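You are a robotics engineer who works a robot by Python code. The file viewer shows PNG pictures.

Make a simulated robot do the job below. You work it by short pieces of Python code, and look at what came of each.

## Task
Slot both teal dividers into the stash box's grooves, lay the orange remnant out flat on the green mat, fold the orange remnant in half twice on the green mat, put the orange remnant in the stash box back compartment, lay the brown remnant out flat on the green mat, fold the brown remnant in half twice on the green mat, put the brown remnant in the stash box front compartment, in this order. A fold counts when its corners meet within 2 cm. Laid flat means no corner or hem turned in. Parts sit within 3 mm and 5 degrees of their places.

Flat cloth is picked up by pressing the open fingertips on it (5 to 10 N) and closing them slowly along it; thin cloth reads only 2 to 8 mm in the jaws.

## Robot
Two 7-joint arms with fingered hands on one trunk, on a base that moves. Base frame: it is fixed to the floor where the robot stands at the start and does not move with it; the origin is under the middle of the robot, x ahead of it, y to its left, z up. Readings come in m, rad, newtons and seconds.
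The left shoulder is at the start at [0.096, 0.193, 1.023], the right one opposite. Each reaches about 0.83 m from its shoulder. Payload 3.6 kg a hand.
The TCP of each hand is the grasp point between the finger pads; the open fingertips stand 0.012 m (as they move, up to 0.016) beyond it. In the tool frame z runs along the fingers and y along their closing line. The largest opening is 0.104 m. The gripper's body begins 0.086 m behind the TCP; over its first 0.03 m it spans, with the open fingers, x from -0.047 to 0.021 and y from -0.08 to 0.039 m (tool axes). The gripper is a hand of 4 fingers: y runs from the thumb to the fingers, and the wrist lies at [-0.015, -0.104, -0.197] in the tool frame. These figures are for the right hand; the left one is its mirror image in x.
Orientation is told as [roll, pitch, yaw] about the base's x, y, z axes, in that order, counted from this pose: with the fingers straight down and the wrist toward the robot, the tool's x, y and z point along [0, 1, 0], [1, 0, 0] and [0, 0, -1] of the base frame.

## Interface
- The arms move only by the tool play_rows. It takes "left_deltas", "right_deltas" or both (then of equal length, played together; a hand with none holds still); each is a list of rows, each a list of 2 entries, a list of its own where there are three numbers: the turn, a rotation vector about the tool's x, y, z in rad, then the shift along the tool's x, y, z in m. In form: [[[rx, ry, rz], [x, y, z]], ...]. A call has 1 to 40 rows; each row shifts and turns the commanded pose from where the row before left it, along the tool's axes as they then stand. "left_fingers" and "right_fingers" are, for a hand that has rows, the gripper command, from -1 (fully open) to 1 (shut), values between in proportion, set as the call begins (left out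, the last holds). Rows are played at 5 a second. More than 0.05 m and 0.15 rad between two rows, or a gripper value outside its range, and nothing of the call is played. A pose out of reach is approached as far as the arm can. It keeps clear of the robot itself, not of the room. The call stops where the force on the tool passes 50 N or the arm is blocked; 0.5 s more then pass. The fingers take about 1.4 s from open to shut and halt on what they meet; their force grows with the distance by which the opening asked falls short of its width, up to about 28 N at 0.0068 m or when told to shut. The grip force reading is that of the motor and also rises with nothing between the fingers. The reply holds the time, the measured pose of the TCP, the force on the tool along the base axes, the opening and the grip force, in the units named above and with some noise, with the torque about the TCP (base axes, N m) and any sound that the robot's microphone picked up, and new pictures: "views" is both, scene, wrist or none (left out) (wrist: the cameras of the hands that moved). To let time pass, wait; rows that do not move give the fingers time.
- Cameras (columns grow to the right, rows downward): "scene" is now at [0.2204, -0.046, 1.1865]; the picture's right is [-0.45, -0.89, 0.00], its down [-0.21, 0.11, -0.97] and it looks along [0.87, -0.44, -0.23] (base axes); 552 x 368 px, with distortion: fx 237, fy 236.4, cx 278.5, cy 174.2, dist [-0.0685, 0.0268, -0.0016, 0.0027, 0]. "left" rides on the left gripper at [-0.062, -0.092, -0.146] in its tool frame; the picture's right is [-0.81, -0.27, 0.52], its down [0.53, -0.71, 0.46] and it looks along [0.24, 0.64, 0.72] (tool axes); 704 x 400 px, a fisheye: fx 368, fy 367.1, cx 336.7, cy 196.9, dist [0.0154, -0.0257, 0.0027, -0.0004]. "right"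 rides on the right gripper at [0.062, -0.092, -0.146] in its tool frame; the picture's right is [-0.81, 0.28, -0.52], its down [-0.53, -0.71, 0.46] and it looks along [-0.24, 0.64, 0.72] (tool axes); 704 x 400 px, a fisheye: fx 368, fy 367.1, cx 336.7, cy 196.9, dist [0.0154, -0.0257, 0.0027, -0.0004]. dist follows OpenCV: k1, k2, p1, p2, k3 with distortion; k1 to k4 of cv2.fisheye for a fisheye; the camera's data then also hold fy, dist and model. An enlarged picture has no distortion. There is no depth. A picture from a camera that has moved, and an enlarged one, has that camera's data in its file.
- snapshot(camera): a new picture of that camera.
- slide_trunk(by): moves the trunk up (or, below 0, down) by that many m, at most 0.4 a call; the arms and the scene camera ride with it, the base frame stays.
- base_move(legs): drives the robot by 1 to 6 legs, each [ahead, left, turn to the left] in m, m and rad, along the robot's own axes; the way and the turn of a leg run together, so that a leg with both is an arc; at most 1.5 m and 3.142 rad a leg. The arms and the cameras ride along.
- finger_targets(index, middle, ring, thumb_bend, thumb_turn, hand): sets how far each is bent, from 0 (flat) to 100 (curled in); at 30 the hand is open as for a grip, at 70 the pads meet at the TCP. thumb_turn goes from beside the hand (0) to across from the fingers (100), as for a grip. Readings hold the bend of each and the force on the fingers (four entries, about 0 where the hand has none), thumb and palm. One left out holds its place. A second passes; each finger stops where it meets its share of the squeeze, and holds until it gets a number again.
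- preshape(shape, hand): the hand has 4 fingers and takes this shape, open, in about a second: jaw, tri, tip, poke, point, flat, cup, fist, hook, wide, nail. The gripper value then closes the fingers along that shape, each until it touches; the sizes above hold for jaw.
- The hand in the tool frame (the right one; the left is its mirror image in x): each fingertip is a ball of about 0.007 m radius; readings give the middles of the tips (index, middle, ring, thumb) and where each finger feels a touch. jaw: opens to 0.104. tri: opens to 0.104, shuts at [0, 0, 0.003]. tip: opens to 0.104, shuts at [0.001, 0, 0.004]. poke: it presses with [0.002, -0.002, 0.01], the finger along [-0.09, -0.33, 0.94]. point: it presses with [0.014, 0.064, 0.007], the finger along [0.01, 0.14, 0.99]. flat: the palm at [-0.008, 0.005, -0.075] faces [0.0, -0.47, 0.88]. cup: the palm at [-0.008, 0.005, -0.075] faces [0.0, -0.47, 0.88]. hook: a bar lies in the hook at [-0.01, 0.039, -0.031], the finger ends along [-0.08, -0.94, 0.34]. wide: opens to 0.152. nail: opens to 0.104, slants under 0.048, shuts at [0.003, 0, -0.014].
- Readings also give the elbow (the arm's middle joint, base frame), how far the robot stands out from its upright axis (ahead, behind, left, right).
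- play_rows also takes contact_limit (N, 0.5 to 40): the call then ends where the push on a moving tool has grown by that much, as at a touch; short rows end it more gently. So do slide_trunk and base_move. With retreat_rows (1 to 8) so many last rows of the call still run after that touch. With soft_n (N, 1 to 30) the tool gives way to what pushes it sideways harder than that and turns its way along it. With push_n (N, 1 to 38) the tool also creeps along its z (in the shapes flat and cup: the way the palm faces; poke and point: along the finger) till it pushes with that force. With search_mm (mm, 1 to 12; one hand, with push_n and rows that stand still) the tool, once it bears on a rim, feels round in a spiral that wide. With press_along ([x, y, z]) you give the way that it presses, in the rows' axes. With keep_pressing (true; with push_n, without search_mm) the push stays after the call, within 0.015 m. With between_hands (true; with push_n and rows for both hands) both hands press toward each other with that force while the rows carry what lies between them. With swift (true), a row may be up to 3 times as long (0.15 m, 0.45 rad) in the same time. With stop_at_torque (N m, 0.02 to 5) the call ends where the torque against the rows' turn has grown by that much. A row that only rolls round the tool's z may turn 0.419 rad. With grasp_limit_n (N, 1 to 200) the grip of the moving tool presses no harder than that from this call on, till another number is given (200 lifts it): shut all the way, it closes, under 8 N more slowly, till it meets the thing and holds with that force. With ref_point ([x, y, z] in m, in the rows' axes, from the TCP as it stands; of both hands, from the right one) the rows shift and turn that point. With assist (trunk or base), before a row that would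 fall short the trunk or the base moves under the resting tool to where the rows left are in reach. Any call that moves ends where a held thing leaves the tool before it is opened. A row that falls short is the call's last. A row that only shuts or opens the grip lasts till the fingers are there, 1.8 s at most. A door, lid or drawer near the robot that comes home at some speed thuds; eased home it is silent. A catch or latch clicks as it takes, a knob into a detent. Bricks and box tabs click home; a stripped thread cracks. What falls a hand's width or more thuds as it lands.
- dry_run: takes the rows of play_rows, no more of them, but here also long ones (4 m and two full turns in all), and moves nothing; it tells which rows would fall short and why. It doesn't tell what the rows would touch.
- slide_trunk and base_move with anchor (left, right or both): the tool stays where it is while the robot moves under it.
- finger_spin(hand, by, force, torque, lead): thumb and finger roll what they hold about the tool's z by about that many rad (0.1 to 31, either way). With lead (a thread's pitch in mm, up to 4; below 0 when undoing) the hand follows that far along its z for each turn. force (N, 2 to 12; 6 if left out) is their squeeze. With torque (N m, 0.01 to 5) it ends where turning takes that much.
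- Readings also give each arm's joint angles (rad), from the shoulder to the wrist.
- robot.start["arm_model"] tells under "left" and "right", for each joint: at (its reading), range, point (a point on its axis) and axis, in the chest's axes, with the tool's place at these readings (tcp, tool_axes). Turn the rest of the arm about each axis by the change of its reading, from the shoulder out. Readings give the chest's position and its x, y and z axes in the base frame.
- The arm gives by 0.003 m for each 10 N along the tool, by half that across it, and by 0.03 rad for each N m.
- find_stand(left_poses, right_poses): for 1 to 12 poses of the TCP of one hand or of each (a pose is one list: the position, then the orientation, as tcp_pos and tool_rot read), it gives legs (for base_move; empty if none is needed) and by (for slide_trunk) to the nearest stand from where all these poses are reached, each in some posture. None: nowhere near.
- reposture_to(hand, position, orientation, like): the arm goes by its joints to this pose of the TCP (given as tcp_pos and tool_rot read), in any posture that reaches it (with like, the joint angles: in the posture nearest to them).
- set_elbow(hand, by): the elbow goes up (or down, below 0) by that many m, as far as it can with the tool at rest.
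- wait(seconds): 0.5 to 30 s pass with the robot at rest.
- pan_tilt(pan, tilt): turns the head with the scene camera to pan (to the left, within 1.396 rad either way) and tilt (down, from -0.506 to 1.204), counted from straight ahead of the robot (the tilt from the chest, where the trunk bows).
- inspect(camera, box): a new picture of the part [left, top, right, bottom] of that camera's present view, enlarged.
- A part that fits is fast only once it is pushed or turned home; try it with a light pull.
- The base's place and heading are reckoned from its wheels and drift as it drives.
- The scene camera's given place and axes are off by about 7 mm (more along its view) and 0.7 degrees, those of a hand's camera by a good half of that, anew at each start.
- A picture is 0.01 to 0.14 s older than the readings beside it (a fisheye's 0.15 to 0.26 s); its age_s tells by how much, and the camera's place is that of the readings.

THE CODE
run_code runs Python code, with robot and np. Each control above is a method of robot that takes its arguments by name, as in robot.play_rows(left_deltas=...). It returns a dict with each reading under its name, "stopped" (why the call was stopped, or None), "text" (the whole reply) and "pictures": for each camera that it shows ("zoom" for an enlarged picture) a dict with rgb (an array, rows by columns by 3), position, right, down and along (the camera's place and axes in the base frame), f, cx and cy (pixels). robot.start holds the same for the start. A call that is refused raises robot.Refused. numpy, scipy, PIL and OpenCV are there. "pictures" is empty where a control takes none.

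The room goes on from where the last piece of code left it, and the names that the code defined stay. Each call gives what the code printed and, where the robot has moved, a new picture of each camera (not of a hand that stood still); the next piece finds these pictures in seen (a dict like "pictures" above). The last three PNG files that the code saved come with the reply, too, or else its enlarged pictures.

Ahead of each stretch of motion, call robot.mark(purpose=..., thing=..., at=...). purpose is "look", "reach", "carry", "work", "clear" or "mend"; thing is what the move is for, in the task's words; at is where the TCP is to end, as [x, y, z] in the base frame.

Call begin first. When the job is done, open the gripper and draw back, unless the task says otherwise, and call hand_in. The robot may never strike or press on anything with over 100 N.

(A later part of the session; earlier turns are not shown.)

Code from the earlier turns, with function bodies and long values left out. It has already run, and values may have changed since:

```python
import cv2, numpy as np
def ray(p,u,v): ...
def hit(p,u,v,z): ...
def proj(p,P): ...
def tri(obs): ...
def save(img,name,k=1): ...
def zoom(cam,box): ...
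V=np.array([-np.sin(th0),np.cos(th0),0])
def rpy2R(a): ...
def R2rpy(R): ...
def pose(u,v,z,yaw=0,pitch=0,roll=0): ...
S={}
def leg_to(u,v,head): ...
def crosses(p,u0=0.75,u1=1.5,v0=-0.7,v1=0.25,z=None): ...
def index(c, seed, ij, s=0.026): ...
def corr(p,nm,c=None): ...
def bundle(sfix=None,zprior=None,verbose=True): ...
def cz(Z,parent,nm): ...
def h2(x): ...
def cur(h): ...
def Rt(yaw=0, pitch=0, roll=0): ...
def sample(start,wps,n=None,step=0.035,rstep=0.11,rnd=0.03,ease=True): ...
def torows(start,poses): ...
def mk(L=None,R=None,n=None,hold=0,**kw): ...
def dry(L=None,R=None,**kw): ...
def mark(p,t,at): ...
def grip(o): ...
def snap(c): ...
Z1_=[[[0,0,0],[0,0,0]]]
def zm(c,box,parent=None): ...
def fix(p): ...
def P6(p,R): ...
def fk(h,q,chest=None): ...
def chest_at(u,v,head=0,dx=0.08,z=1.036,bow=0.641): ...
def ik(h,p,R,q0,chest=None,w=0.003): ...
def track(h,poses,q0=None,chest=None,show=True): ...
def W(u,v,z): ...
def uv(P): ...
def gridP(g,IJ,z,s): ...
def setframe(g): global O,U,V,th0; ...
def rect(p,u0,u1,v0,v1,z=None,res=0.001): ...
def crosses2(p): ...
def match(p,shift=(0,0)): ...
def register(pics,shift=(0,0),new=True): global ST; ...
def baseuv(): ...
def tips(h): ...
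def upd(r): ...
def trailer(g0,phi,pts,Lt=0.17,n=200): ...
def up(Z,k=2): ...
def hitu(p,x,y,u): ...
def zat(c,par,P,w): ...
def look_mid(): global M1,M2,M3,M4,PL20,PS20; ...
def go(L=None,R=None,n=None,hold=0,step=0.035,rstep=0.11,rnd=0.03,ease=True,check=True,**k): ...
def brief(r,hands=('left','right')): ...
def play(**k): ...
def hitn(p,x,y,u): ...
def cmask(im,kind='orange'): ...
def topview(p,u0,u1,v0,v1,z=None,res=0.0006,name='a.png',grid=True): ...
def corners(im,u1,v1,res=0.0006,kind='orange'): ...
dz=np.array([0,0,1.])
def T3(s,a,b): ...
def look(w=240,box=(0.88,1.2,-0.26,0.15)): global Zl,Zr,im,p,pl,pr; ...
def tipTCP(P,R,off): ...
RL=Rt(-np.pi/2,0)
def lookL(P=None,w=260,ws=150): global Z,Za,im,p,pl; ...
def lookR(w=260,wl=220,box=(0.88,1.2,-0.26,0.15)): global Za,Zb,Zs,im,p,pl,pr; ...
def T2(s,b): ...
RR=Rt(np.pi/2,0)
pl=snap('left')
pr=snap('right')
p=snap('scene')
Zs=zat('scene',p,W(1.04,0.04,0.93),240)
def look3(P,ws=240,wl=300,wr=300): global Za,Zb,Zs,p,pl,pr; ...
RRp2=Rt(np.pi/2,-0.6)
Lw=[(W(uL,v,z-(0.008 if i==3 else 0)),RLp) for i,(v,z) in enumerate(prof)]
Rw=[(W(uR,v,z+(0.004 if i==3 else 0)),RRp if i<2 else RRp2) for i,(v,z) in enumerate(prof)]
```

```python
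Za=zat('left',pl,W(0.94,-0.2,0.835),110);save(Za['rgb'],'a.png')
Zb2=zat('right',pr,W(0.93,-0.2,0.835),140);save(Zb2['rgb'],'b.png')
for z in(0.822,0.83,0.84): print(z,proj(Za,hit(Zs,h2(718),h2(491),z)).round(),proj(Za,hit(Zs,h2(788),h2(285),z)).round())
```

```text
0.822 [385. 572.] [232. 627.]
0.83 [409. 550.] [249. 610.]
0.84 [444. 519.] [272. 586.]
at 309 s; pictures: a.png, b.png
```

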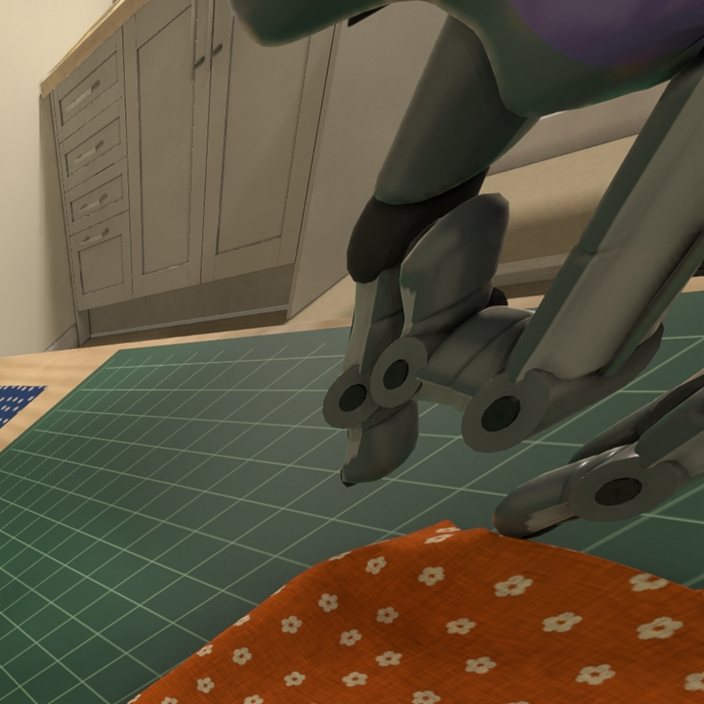

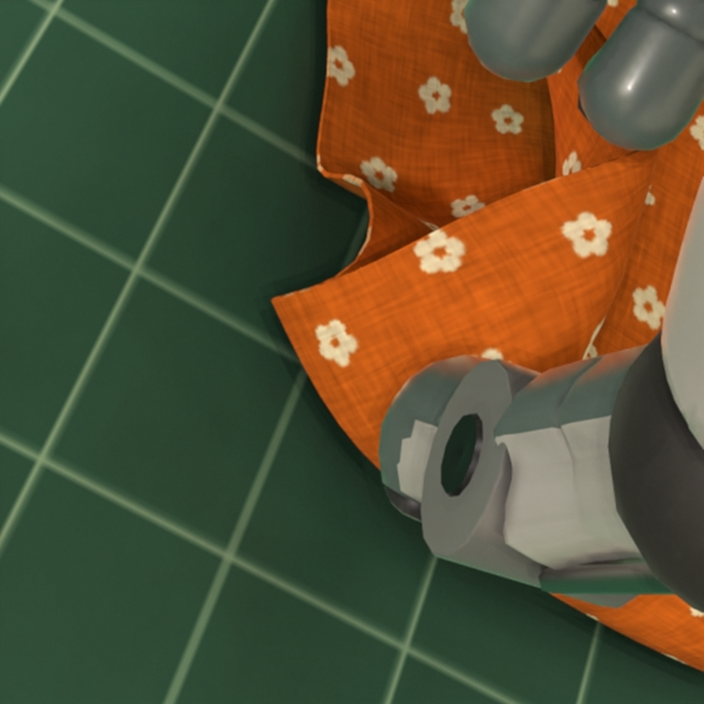

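```python
Rc=Rt(1.25,0.5)
cont=W(0.938,-0.201,0.8425);gC=tipTCP(cont,Rc,[0,0,0.0035])
mark('mend','orange remnant, crease end',gC)
r=go(R=[(gC+0.016*dz-0.018*V,Rc),(gC+0.001*dz-0.012*V,Rc),(gC,Rc)],rnd=0.003,step=0.02,contact_limit=4)
tips('right')
r=play(right_deltas=Z1_*5,right_fingers=1,grasp_limit_n=7)
tips('right')
look3(W(0.93,-0.19,0.835),90,110,200)
```

```text
t 312.3 stopped None
right [ 0.9369 -0.2045  0.847 ] F [0.1, 0.0, 0.2] open 0.0352 gf 0.1 ff [0.1, 0.0, 0.0, 0.0, 0.0, 0.0] elb [ 0.71 -0.56  1.1 ] q [ 1.25  1.3  -1.43  2.06  2.58 -0.37 -1.69]
tips uv [[0.9366, -0.1797, 0.8552], [0.9529, -0.1856, 0.8552], [0.9504, -0.2434, 0.8926], [0.93, -0.2243, 0.8314]]
t 314.5 stopped None
right [ 0.9369 -0.2047  0.8472] F [-0.2, 0.6, 0.2] open 0.0 gf 7.1 ff [0.1, 0.0, 0.0, 0.0, 0.1, 0.1] elb [ 0.71 -0.56  1.1 ] q [ 1.25  1.3  -1.43  2.06  2.58 -0.37 -1.69]
tips uv [[0.9304, -0.1993, 0.8439], [0.9461, -0.2025, 0.844], [0.9504, -0.2437, 0.8927], [0.9351, -0.2099, 0.8401]]
at 315 s; pictures: scene, right, a.png, b.png
```

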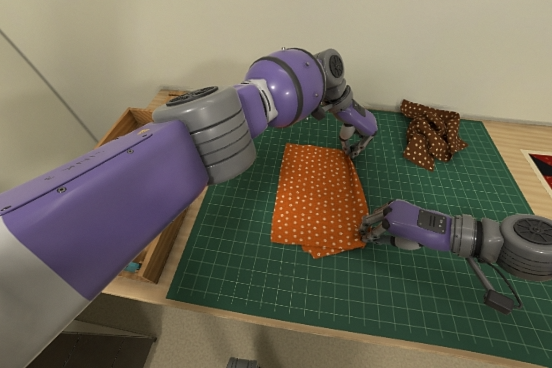

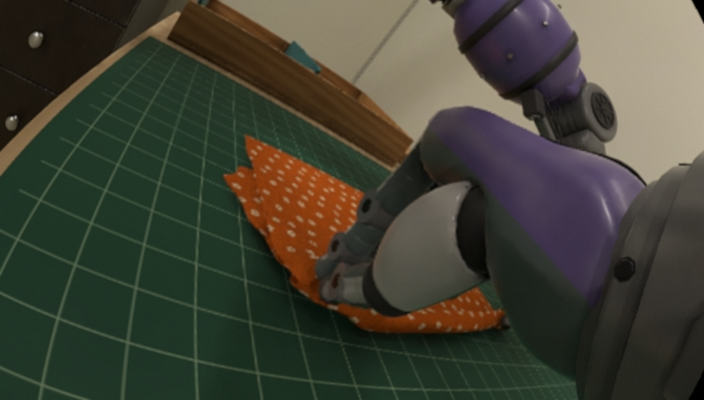

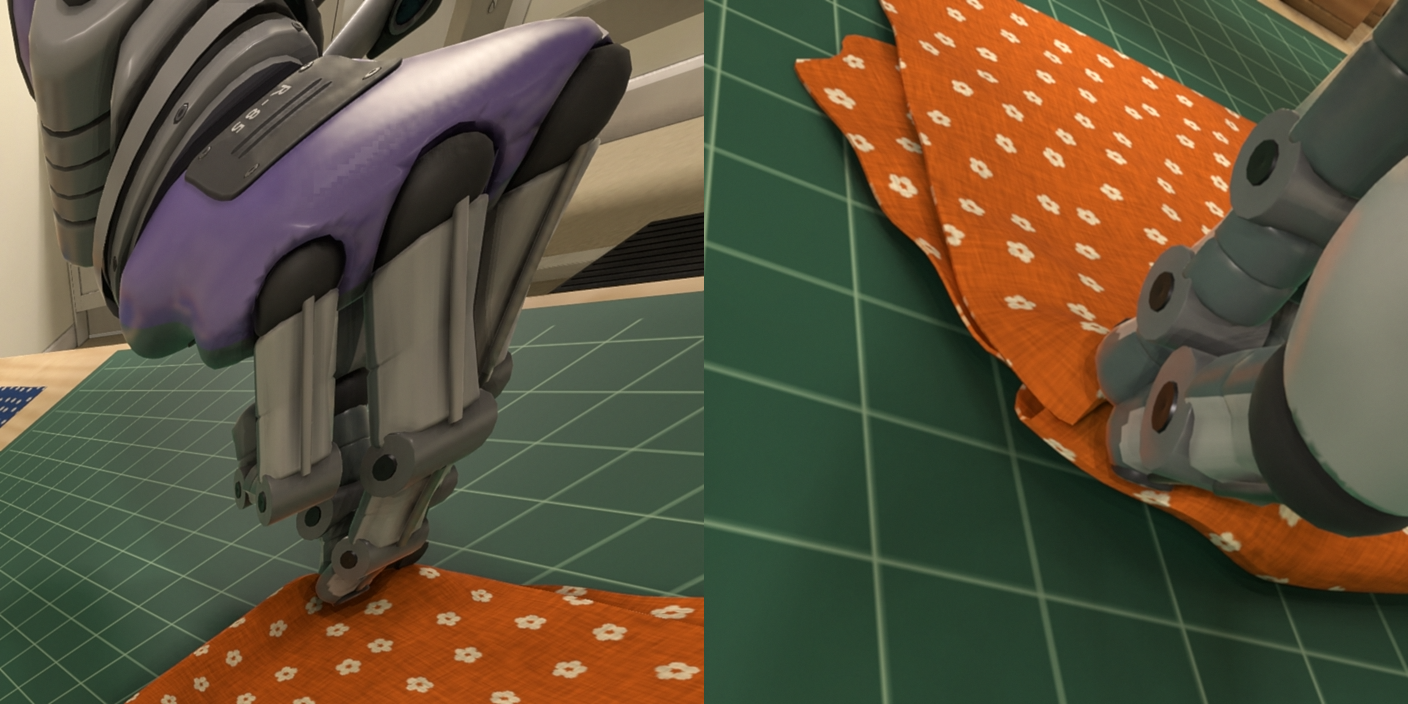

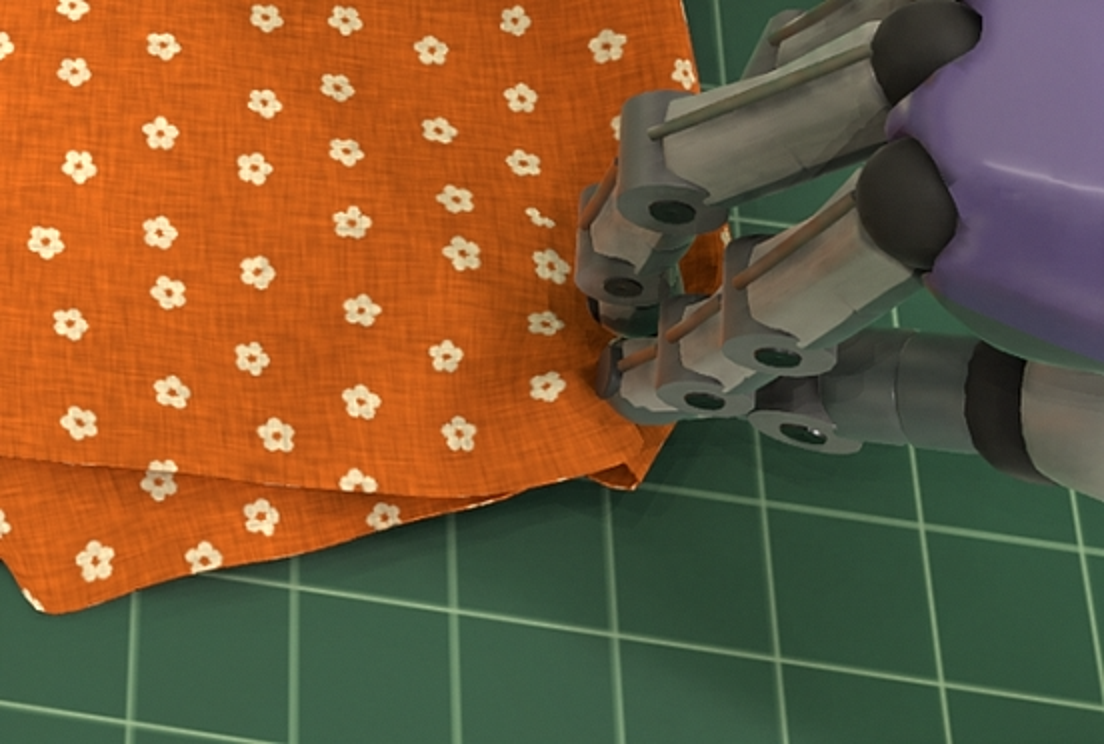

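```python
mark('mend','orange remnant, hang from its crease',W(1.16,-0.17,1.03))
r=go(L=[(W(1.16,-0.18,0.88),RL),(W(1.162,-0.16,1.03),RL)],R=[(W(0.935,-0.195,0.885),Rt(1.4,0.3)),(W(0.935,-0.16,1.03),RR)],grasp_limit_n=14,rnd=0.02,step=0.03,hold=3)
print(S['left_mean force'],S['right_mean force'])
look3(W(1.02,-0.16,0.94),240,330,330)
```

```text
t 318.2 stopped None
left [ 1.1622 -0.1593  1.0294] F [-0.1, 0.4, 0.1] open 0.0001 gf 14.5 ff [0.1, 0.0, 0.0, 0.0, 0.0, 0.1] elb [0.94 0.11 1.18] q [ 2.03  0.06 -1.3   0.79  1.85 -1.32 -0.88]
right [ 0.935  -0.1592  1.0295] F [0.2, 0.2, -0.1] open 0.0 gf 14.1 ff [0.0, 0.1, 0.1, 0.0, 0.0, 0.0] elb [ 0.81 -0.51  1.2 ] q [ 2.17  1.02 -1.55  2.19  1.97 -1.04 -0.46]
[-0.3, -0.13, -0.1] [-0.21, 0.08, 0.1]
at 319 s; pictures: scene, right, left, a.png, b.png
```

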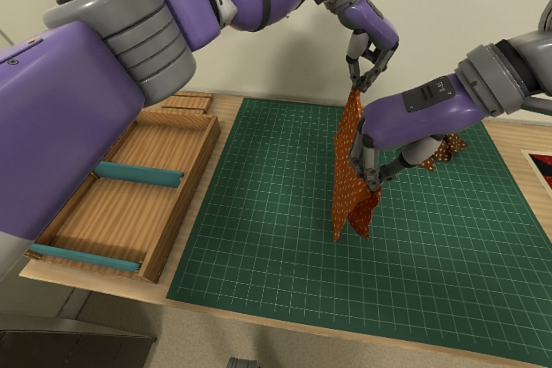

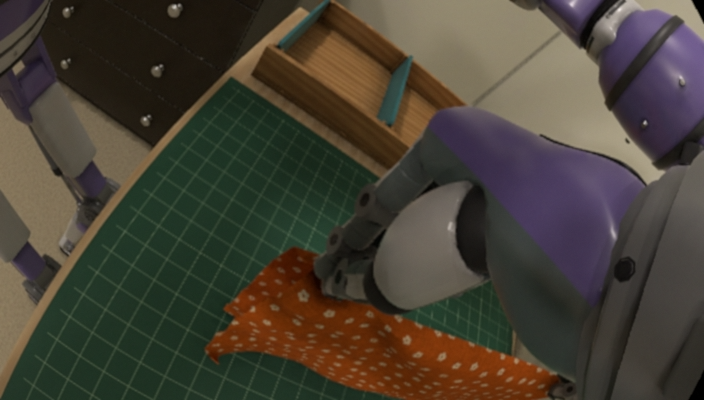

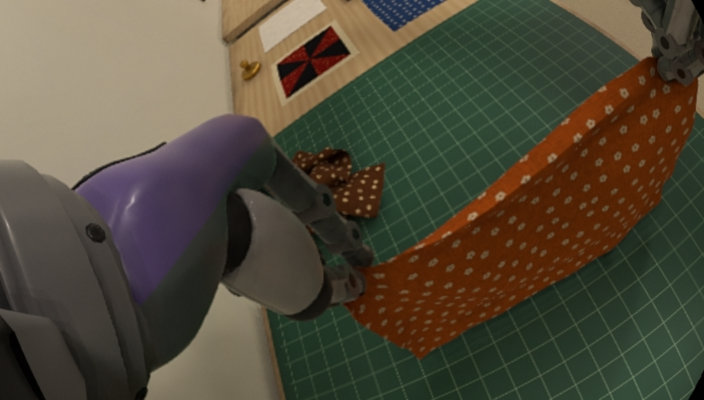

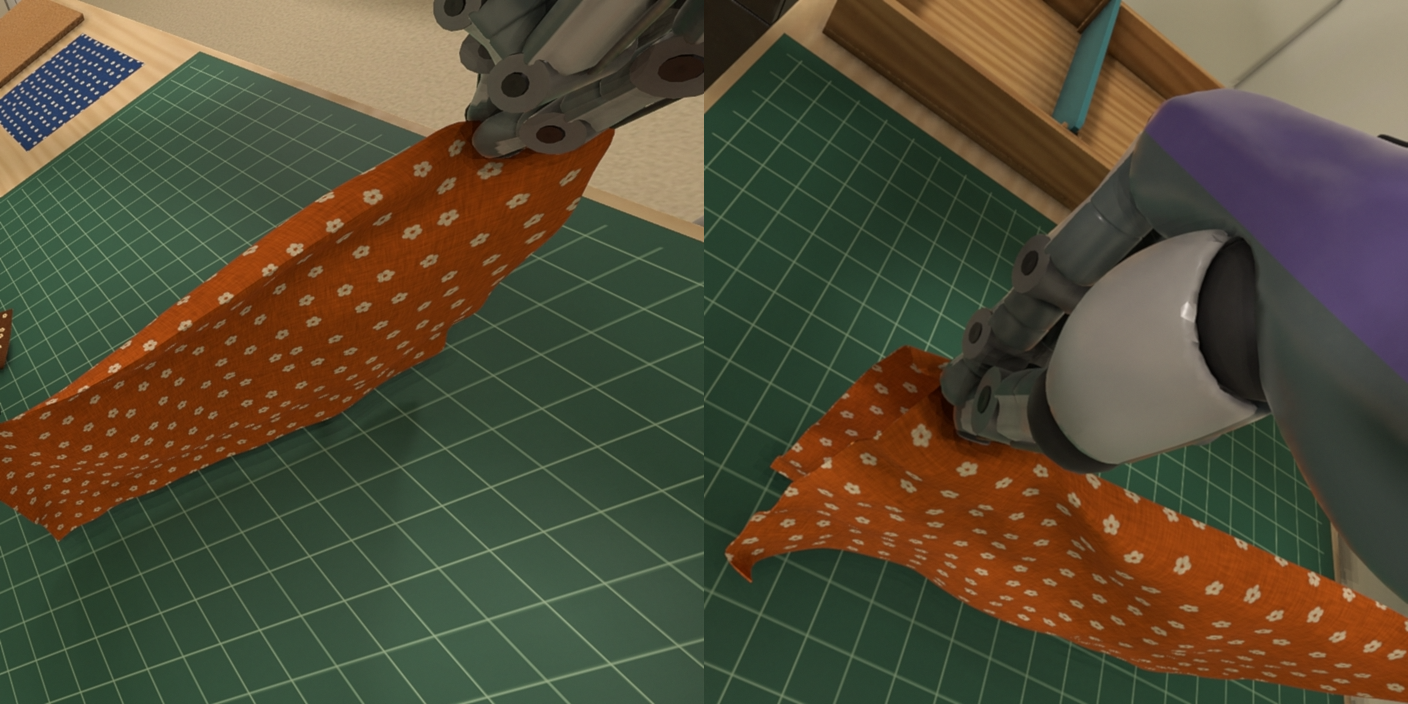

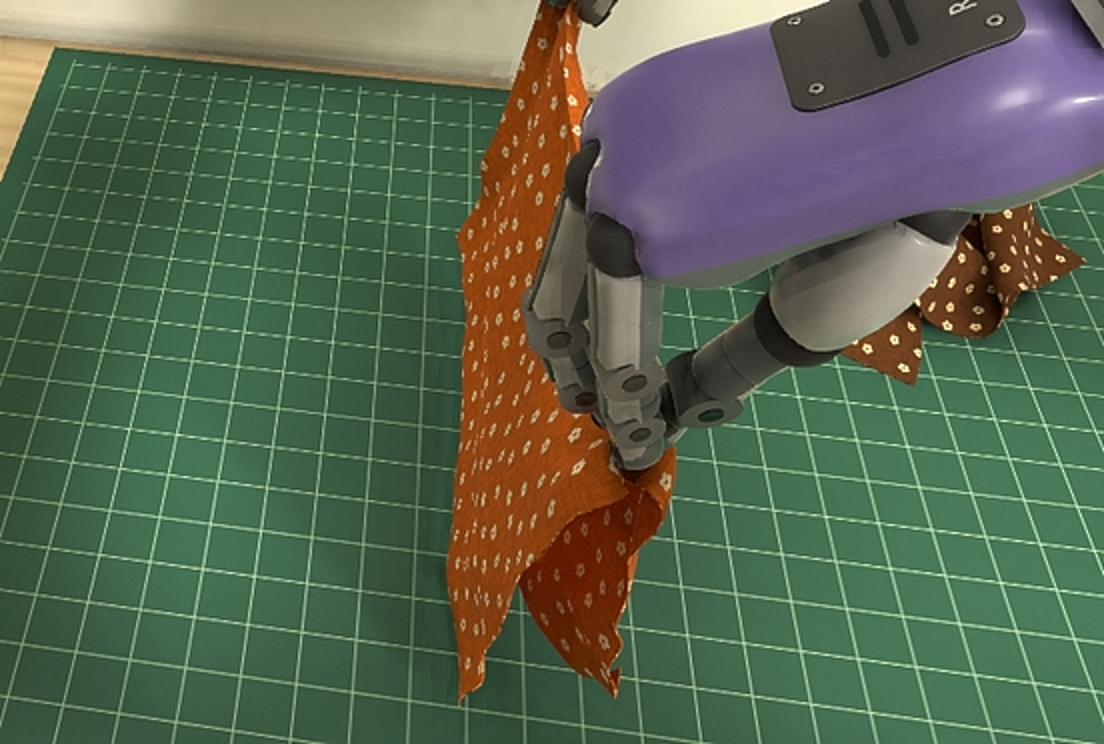

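```python
for n,s,b in[('Lc',(462,705),(770-704,467)),('Rc a',(616,697),(727-704,553)),('Rc b',(621,668),(750-704,582)),('Rc c',(616,697),(750-704,582))]:
    print(n,T2(s,b))
X,e=tri([(Zs,h2(457),h2(235)),(Za,57,541)]);print('far corner',uv(X),e)
Zs2=zat('scene',p,W(0.92,-0.165,0.93),90);save(Zs2['rgb'],'b.png',2)
Zb2=zat('right',pr,W(0.925,-0.165,0.97),200);save(Zb2['rgb'],'a.png')
```

```text
Lc (array([ 0.9206, -0.1459,  0.8305]), [0.0026, 0.0026])
Rc a (array([ 0.9143, -0.1976,  0.8754]), [0.0028, 0.0028])
Rc b (array([ 0.9292, -0.2027,  0.8701]), [0.0026, 0.0026])
Rc c (array([ 0.9272, -0.2026,  0.8566]), [0.0076, 0.0076])
far corner [ 1.1924 -0.1391  0.8472] [0.0028, 0.0028]
at 319 s; pictures: b.png, a.png
```

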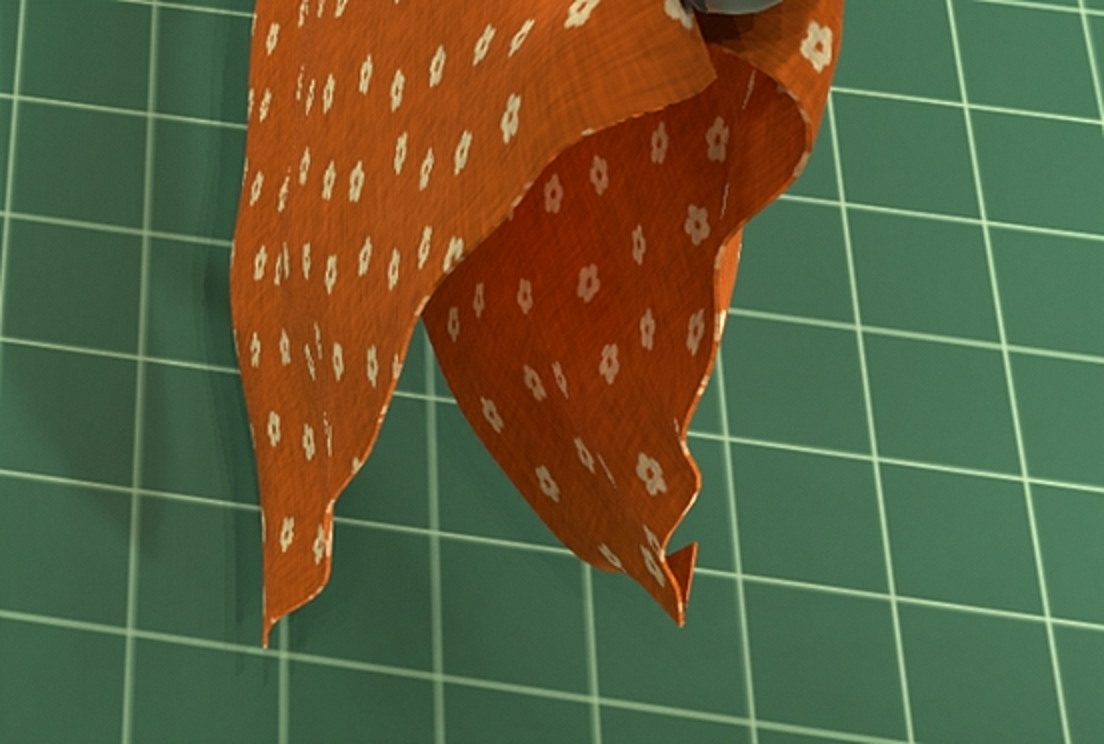

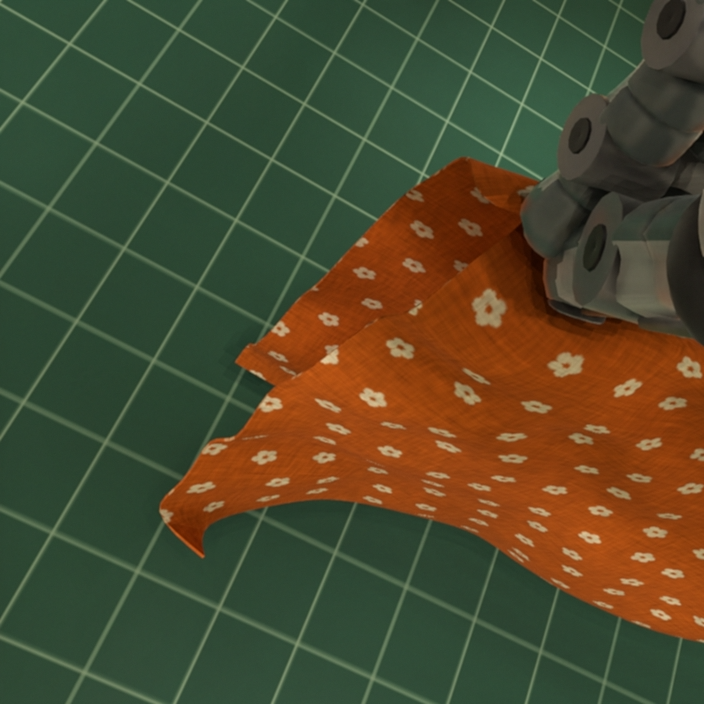

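```python
uL,uR=1.160,0.930
prof=[(-0.215,1.03),(-0.12,0.985),(-0.04,0.94),(0.045,0.865),(0.09,0.842)]
Lw=[(W(uL,v,z),RL) for v,z in prof];Rw=[(W(uR,v,z+(0.008 if i<3 else 0)),RR) for i,(v,z) in enumerate(prof)]
mark('mend','orange remnant, lay down folded once',Lw[-1][0])
r=go(L=Lw,R=Rw,step=0.025,rnd=0.015,hold=2)
print(S['left_mean force'],S['right_mean force'])
look3(W(1.03,0.0,0.83),200,330,330)
```

```text
t 324.0 stopped None
left [1.1587 0.0898 0.8426] F [-1.5, -0.1, 0.6] open 0.0001 gf 14.1 ff [0.0, 0.0, 0.1, 0.1, 0.0, 0.0] elb [0.9  0.26 1.09] q [ 1.69  0.56 -1.32  0.9   1.94 -1.26 -1.4 ]
right [0.9275 0.0911 0.8415] F [0.5, -1.2, 0.7] open 0.0 gf 14.0 ff [0.1, 0.1, 0.0, 0.0, 0.0, 0.0] elb [ 0.93 -0.29  1.12] q [ 1.86  0.17 -1.83  1.76  1.27 -0.69  0.1 ]
[-0.56, 0.37, 0.06] [0.13, -0.03, 0.38]
at 324 s; pictures: scene, right, left, a.png, b.png
```

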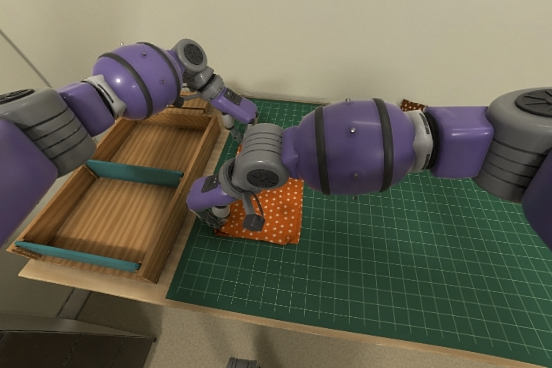

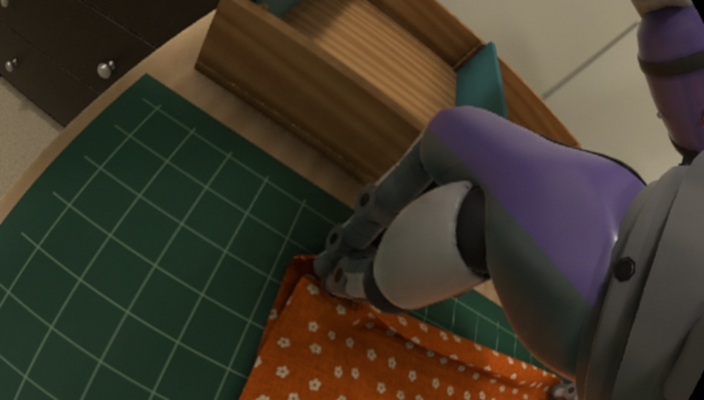

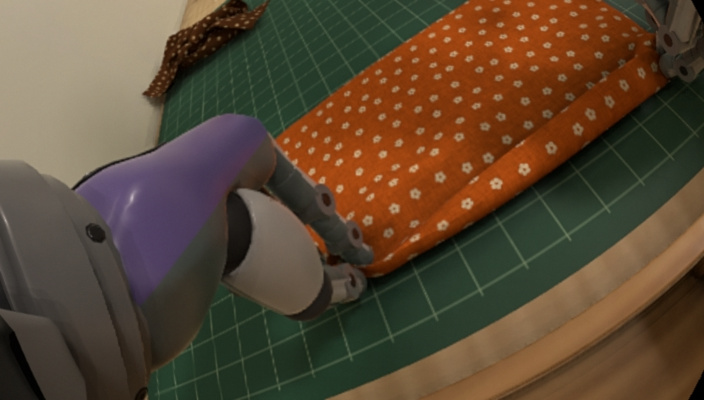

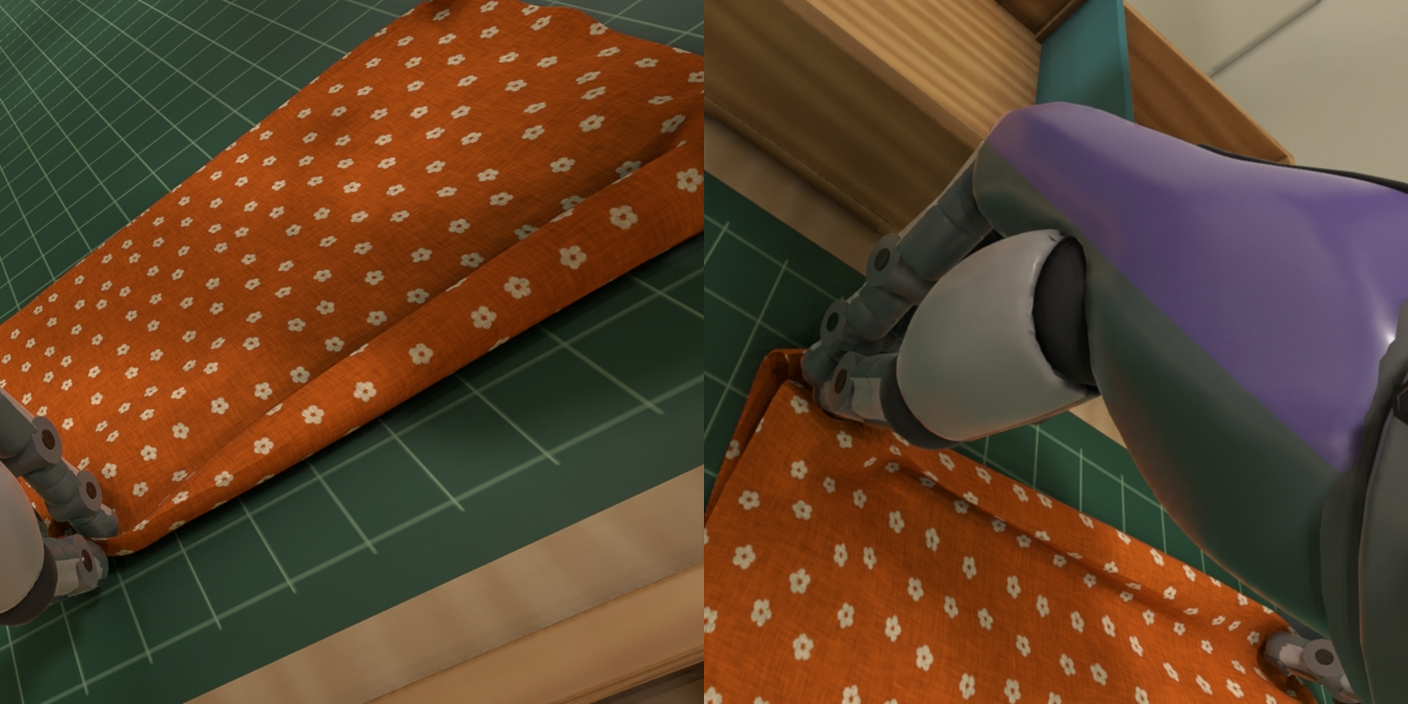

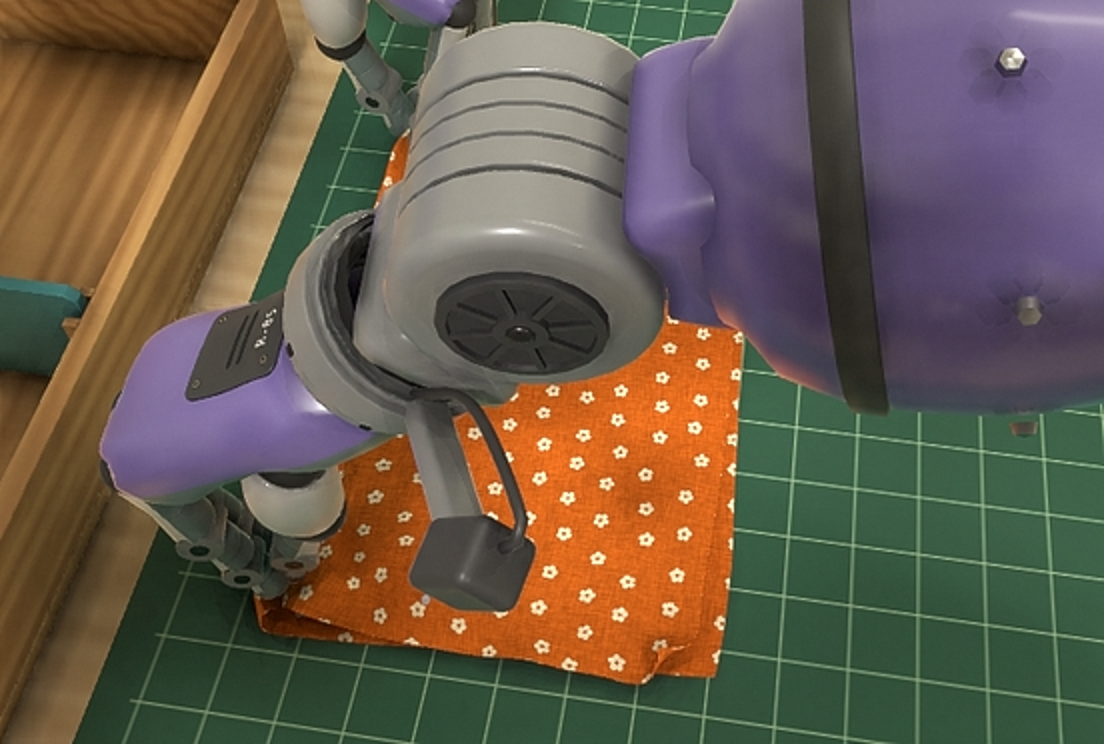

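```python
RLo=Rt(-np.pi/2,0.4);RRo=Rt(np.pi/2,-0.4)
mark('clear','orange remnant, folded once',W(1.16,0.11,0.90))
r=go(L=[(W(uL,0.096,0.846),RLo)],R=[(W(uR,0.096,0.846),RRo)],n=4)
r=go(L=[(W(uL,0.099,0.847),RLo)],R=[(W(uR,0.099,0.847),RRo)],n=2,left_fingers=grip(0.028),right_fingers=grip(0.028),hold=1)
r=go(L=[(W(uL,0.105,0.885),RLo),(W(1.13,0.10,0.92),Rt(-0.8,0.1))],R=[(W(uR,0.10,0.885),RRo),(W(0.935,-0.14,0.90),Rt(1.2,0))],rnd=0.02)
pl=snap('left');pr=snap('right');p=snap('scene')
Za=zat('left',pl,W(1.08,0.03,0.825),330);Zb=zat('right',pr,W(0.95,0.0,0.825),300);save(np.hstack([Za['rgb'],Zb['rgb']]),'a.png')
im=topview(p,0.86,1.24,-0.17,0.17,res=0.0005,name='b.png')
```

```text
t 325.4 stopped None
left [1.1609 0.0968 0.8462] F [-0.1, -0.2, 0.5] open 0.0001 gf 14.3 ff [0.1, 0.0, 0.0, 0.0, 0.1, 0.1] elb [0.9  0.24 1.06] q [ 1.59  0.48 -1.09  0.52  2.22 -1.46 -1.78]
right [0.9308 0.0953 0.8467] F [0.7, 0.2, 0.4] open 0.0 gf 13.9 ff [0.0, 0.0, 0.0, 0.0, 0.0, 0.1] elb [ 0.93 -0.21  1.13] q [ 1.92 -0.11 -1.78  1.5   1.44 -1.12  0.05]
t 326.7 stopped None
left [1.1599 0.0997 0.8483] F [-0.3, 0.3, -0.3] open 0.026 gf 0.1 ff [0.0, 0.1, 0.0, 0.0, 0.1, 0.1] elb [0.9  0.24 1.07] q [ 1.61  0.48 -1.1   0.5   2.21 -1.48 -1.77]
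right [0.9311 0.0986 0.8446] F [-0.6, -0.5, -0.5] open 0.0271 gf 0.0 ff [0.1, 0.0, 0.0, 0.1, 0.0, 0.0] elb [ 0.93 -0.21  1.12] q [ 1.88 -0.1  -1.74  1.49  1.4  -1.16  0.04]
t 329.3 stopped None
left [1.1307 0.0994 0.9189] F [-0.1, 0.2, 0.5] open 0.026 gf 0.1 ff [0.1, 0.0, 0.0, 0.0, 0.0, 0.0] elb [0.82 0.37 1.13] q [ 1.78  1.   -1.44  1.72  1.48 -0.74 -0.11]
right [ 0.9333 -0.14    0.9006] F [-0.6, -0.1, 0.6] open 0.0273 gf 0.0 ff [0.1, 0.0, 0.0, 0.1, 0.0, 0.1] elb [ 0.81 -0.51  1.12] q [ 1.72  1.   -1.52  2.31  1.21 -0.88  0.13]
at 329 s; pictures: scene, right, left, a.png, b.png
```

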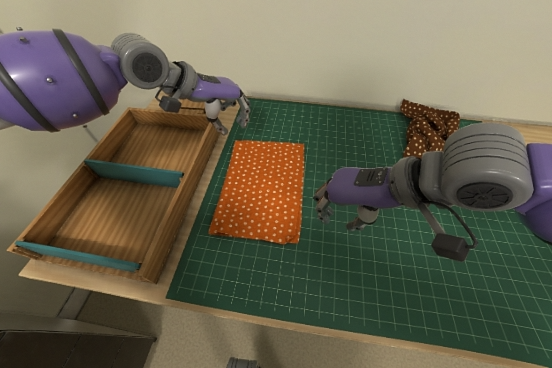

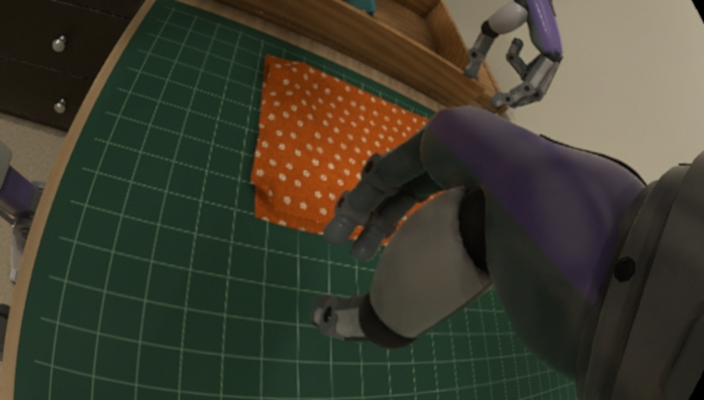

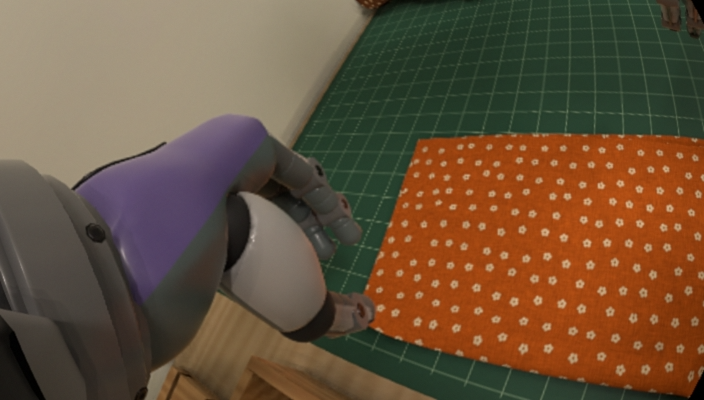

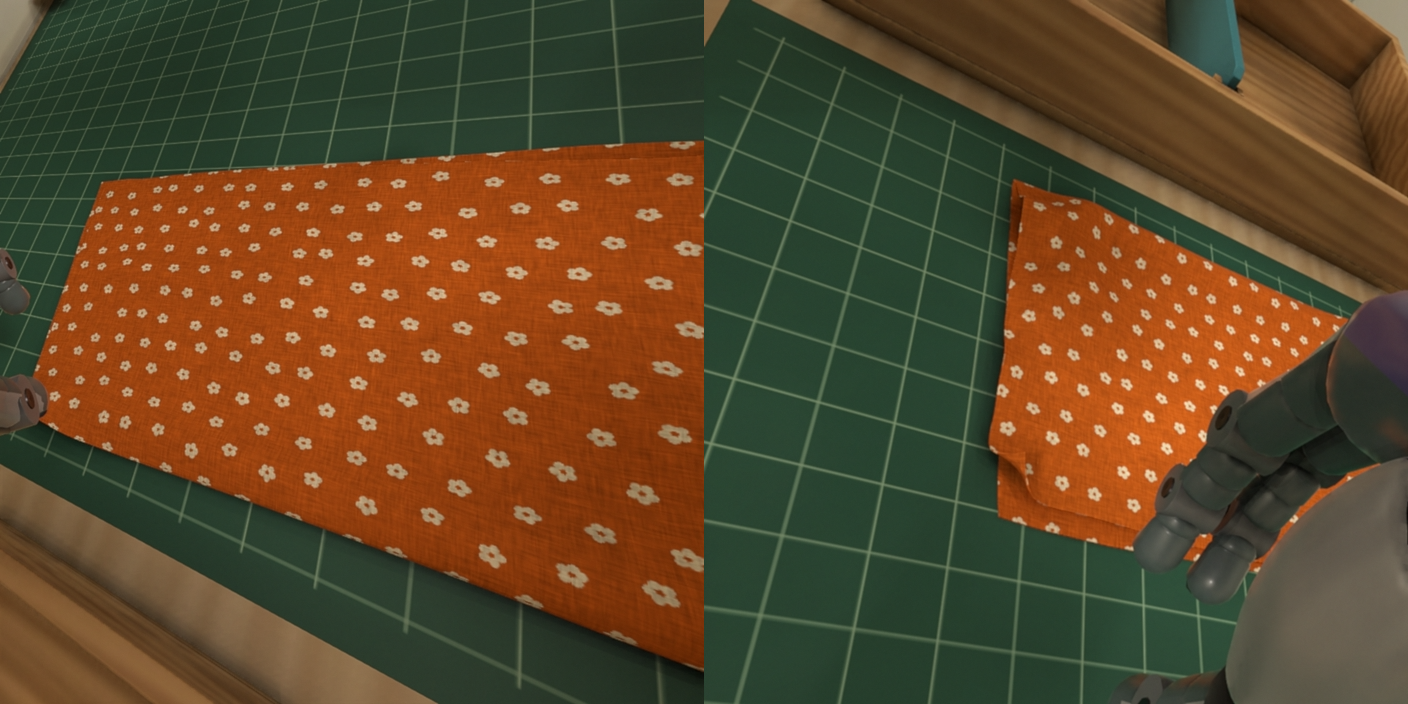

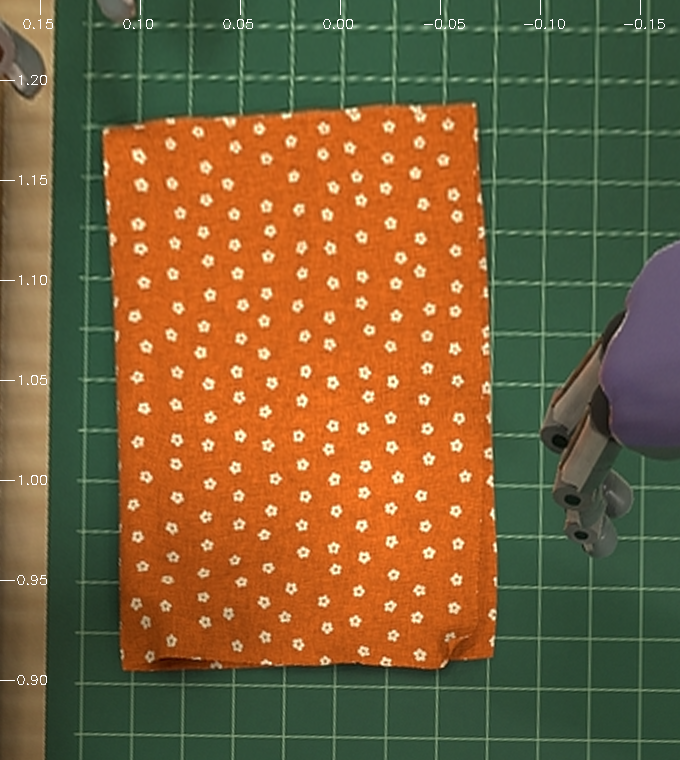

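```python
Zb=zat('right',pr,W(0.92,-0.06,0.83),100);Zs=zat('scene',p,W(0.92,-0.06,0.83),45)
save(Zb['rgb'],'a.png');save(Zs['rgb'],'b.png',2)
```

```text
at 329 s; pictures: a.png, b.png
```

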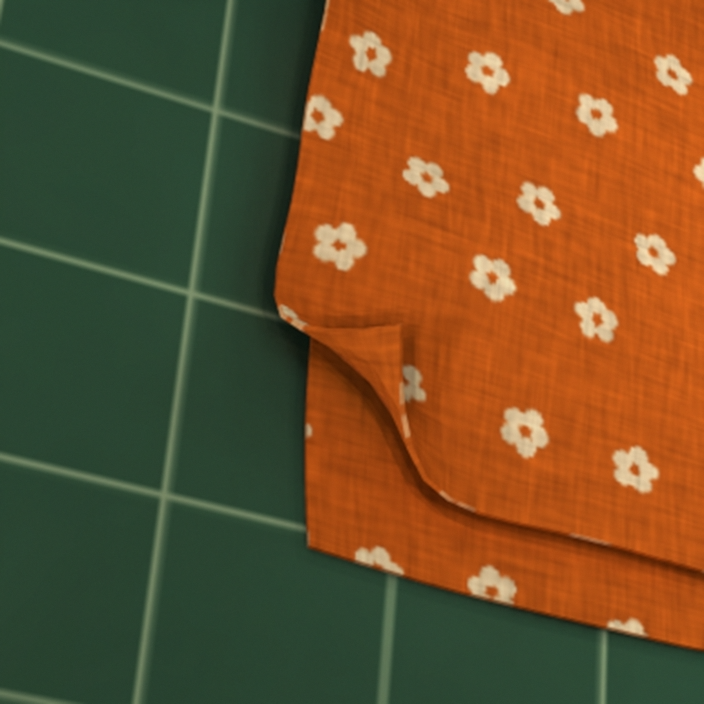

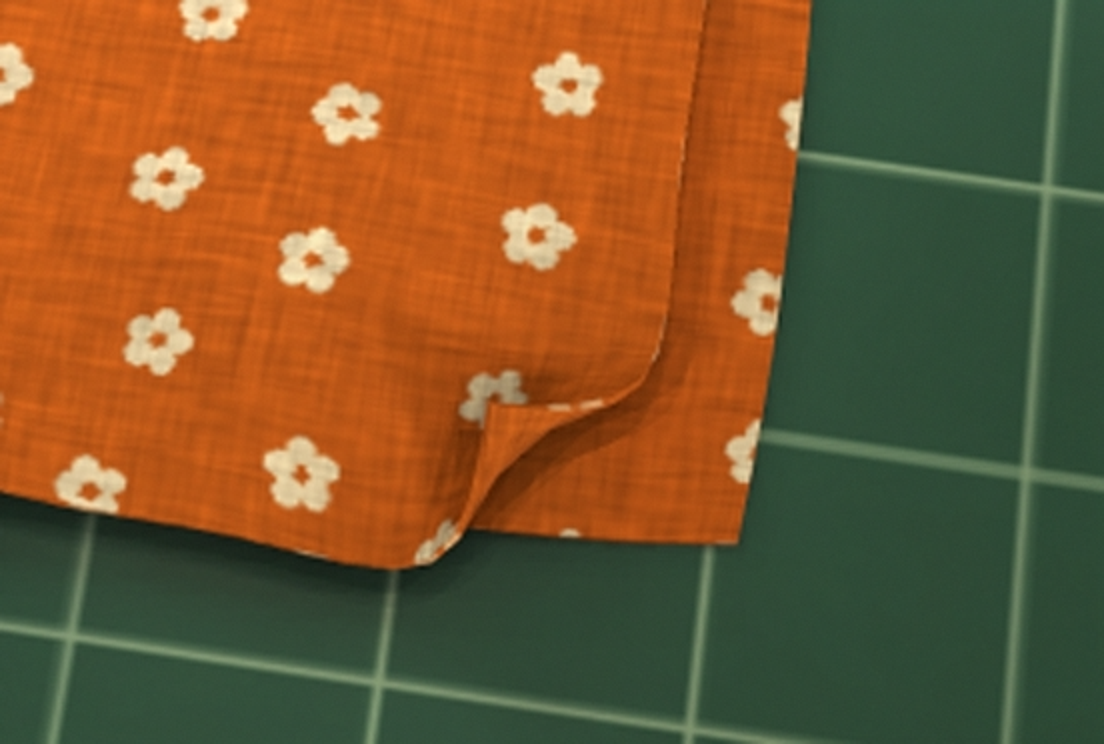

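```python
for n,s,b in[('tip',(490,403),(401,325)),('base1',(437,545),(291,318)),('fl',(302,473),(340,246)),('fl2',(538,237),(525,432)),('fl3',(314,259),(492,278)),('bot corner',(739,544),(308,546)),('under',(492,395),(410,384))]:
    print(n,T2(s,b))
```

```text
tip (array([ 0.9206, -0.0549,  0.8297]), [0.0031, 0.0031])
base1 (array([ 0.9112, -0.0518,  0.8208]), [0.0028, 0.0028])
fl (array([ 0.9162, -0.04  ,  0.8203]), [0.003, 0.003])
fl2 (array([ 0.9405, -0.0574,  0.8189]), [0.0033, 0.0033])
fl3 (array([ 0.9348, -0.0387,  0.8208]), [0.0031, 0.0031])
bot corner (array([ 0.9171, -0.0766,  0.8154]), [0.003, 0.003])
under (array([ 0.926 , -0.0549,  0.8186]), [0.0033, 0.0033])
at 329 s; pictures: none, as the robot has not moved
```

```python
tp=uv(hit(Zb,401,325,0.835));print(tp)
Rq=Rt(0.785,-0.3);offI=[0.009,0.0205,0.0037]
d=np.array([-0.707,-0.707,0])
def Wd(s,z): q=tp+d*s; return W(q[0],q[1],z)
mark('mend','orange remnant, dog-ear',tipTCP(Wd(0.022,0.831),Rq,offI))
r=go(R=[(tipTCP(Wd(-0.018,0.862),Rq,offI),Rq),(tipTCP(Wd(-0.018,0.834),Rq,offI),Rq)],rnd=0.008,step=0.025)
tips('right')
pr=snap('right');Zb0=zat('right',pr,W(0.92,-0.06,0.83),140)
r=go(R=[(tipTCP(Wd(0.0,0.8325),Rq,offI),Rq),(tipTCP(Wd(0.020,0.830),Rq,offI),Rq)],rnd=0.002,step=0.01,hold=1)
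tips('right')
pr=snap('right');Zb=zat('right',pr,W(0.91,-0.07,0.83),140);save(np.hstack([Zb0['rgb'],Zb['rgb']]),'a.png')
p=snap('scene');Zs=zat('scene',p,W(0.92,-0.06,0.83),70);save(Zs['rgb'],'b.png',2)
```

```text
[ 0.9219 -0.0576  0.835 ]
t 331.2 stopped None
right [ 0.9301 -0.0632  0.8446] F [-0.2, -0.8, -1.0] open 0.0273 gf 0.0 ff [0.1, 0.0, 0.1, 0.1, 0.1, 0.1] elb [ 0.9  -0.39  1.08] q [ 1.69  0.5  -1.6   2.11  0.95 -1.33  0.86]
tips uv [[0.9362, -0.0438, 0.8339], [0.9498, -0.0571, 0.8354], [0.9543, -0.0741, 0.899], [0.9151, -0.0789, 0.8484]]
t 332.7 stopped None
right [ 0.8995 -0.0914  0.8395] F [-0.1, -0.7, 1.7] open 0.0273 gf 0.1 ff [0.0, 0.0, 0.0, 0.1, 0.0, 0.0] elb [ 0.88 -0.42  1.08] q [ 1.67  0.61 -1.64  2.26  0.89 -1.33  0.9 ]
tips uv [[0.9055, -0.0718, 0.829], [0.9191, -0.0851, 0.8304], [0.9236, -0.1027, 0.8939], [0.8845, -0.1071, 0.8431]]
at 333 s; pictures: scene, right, a.png, b.png
```

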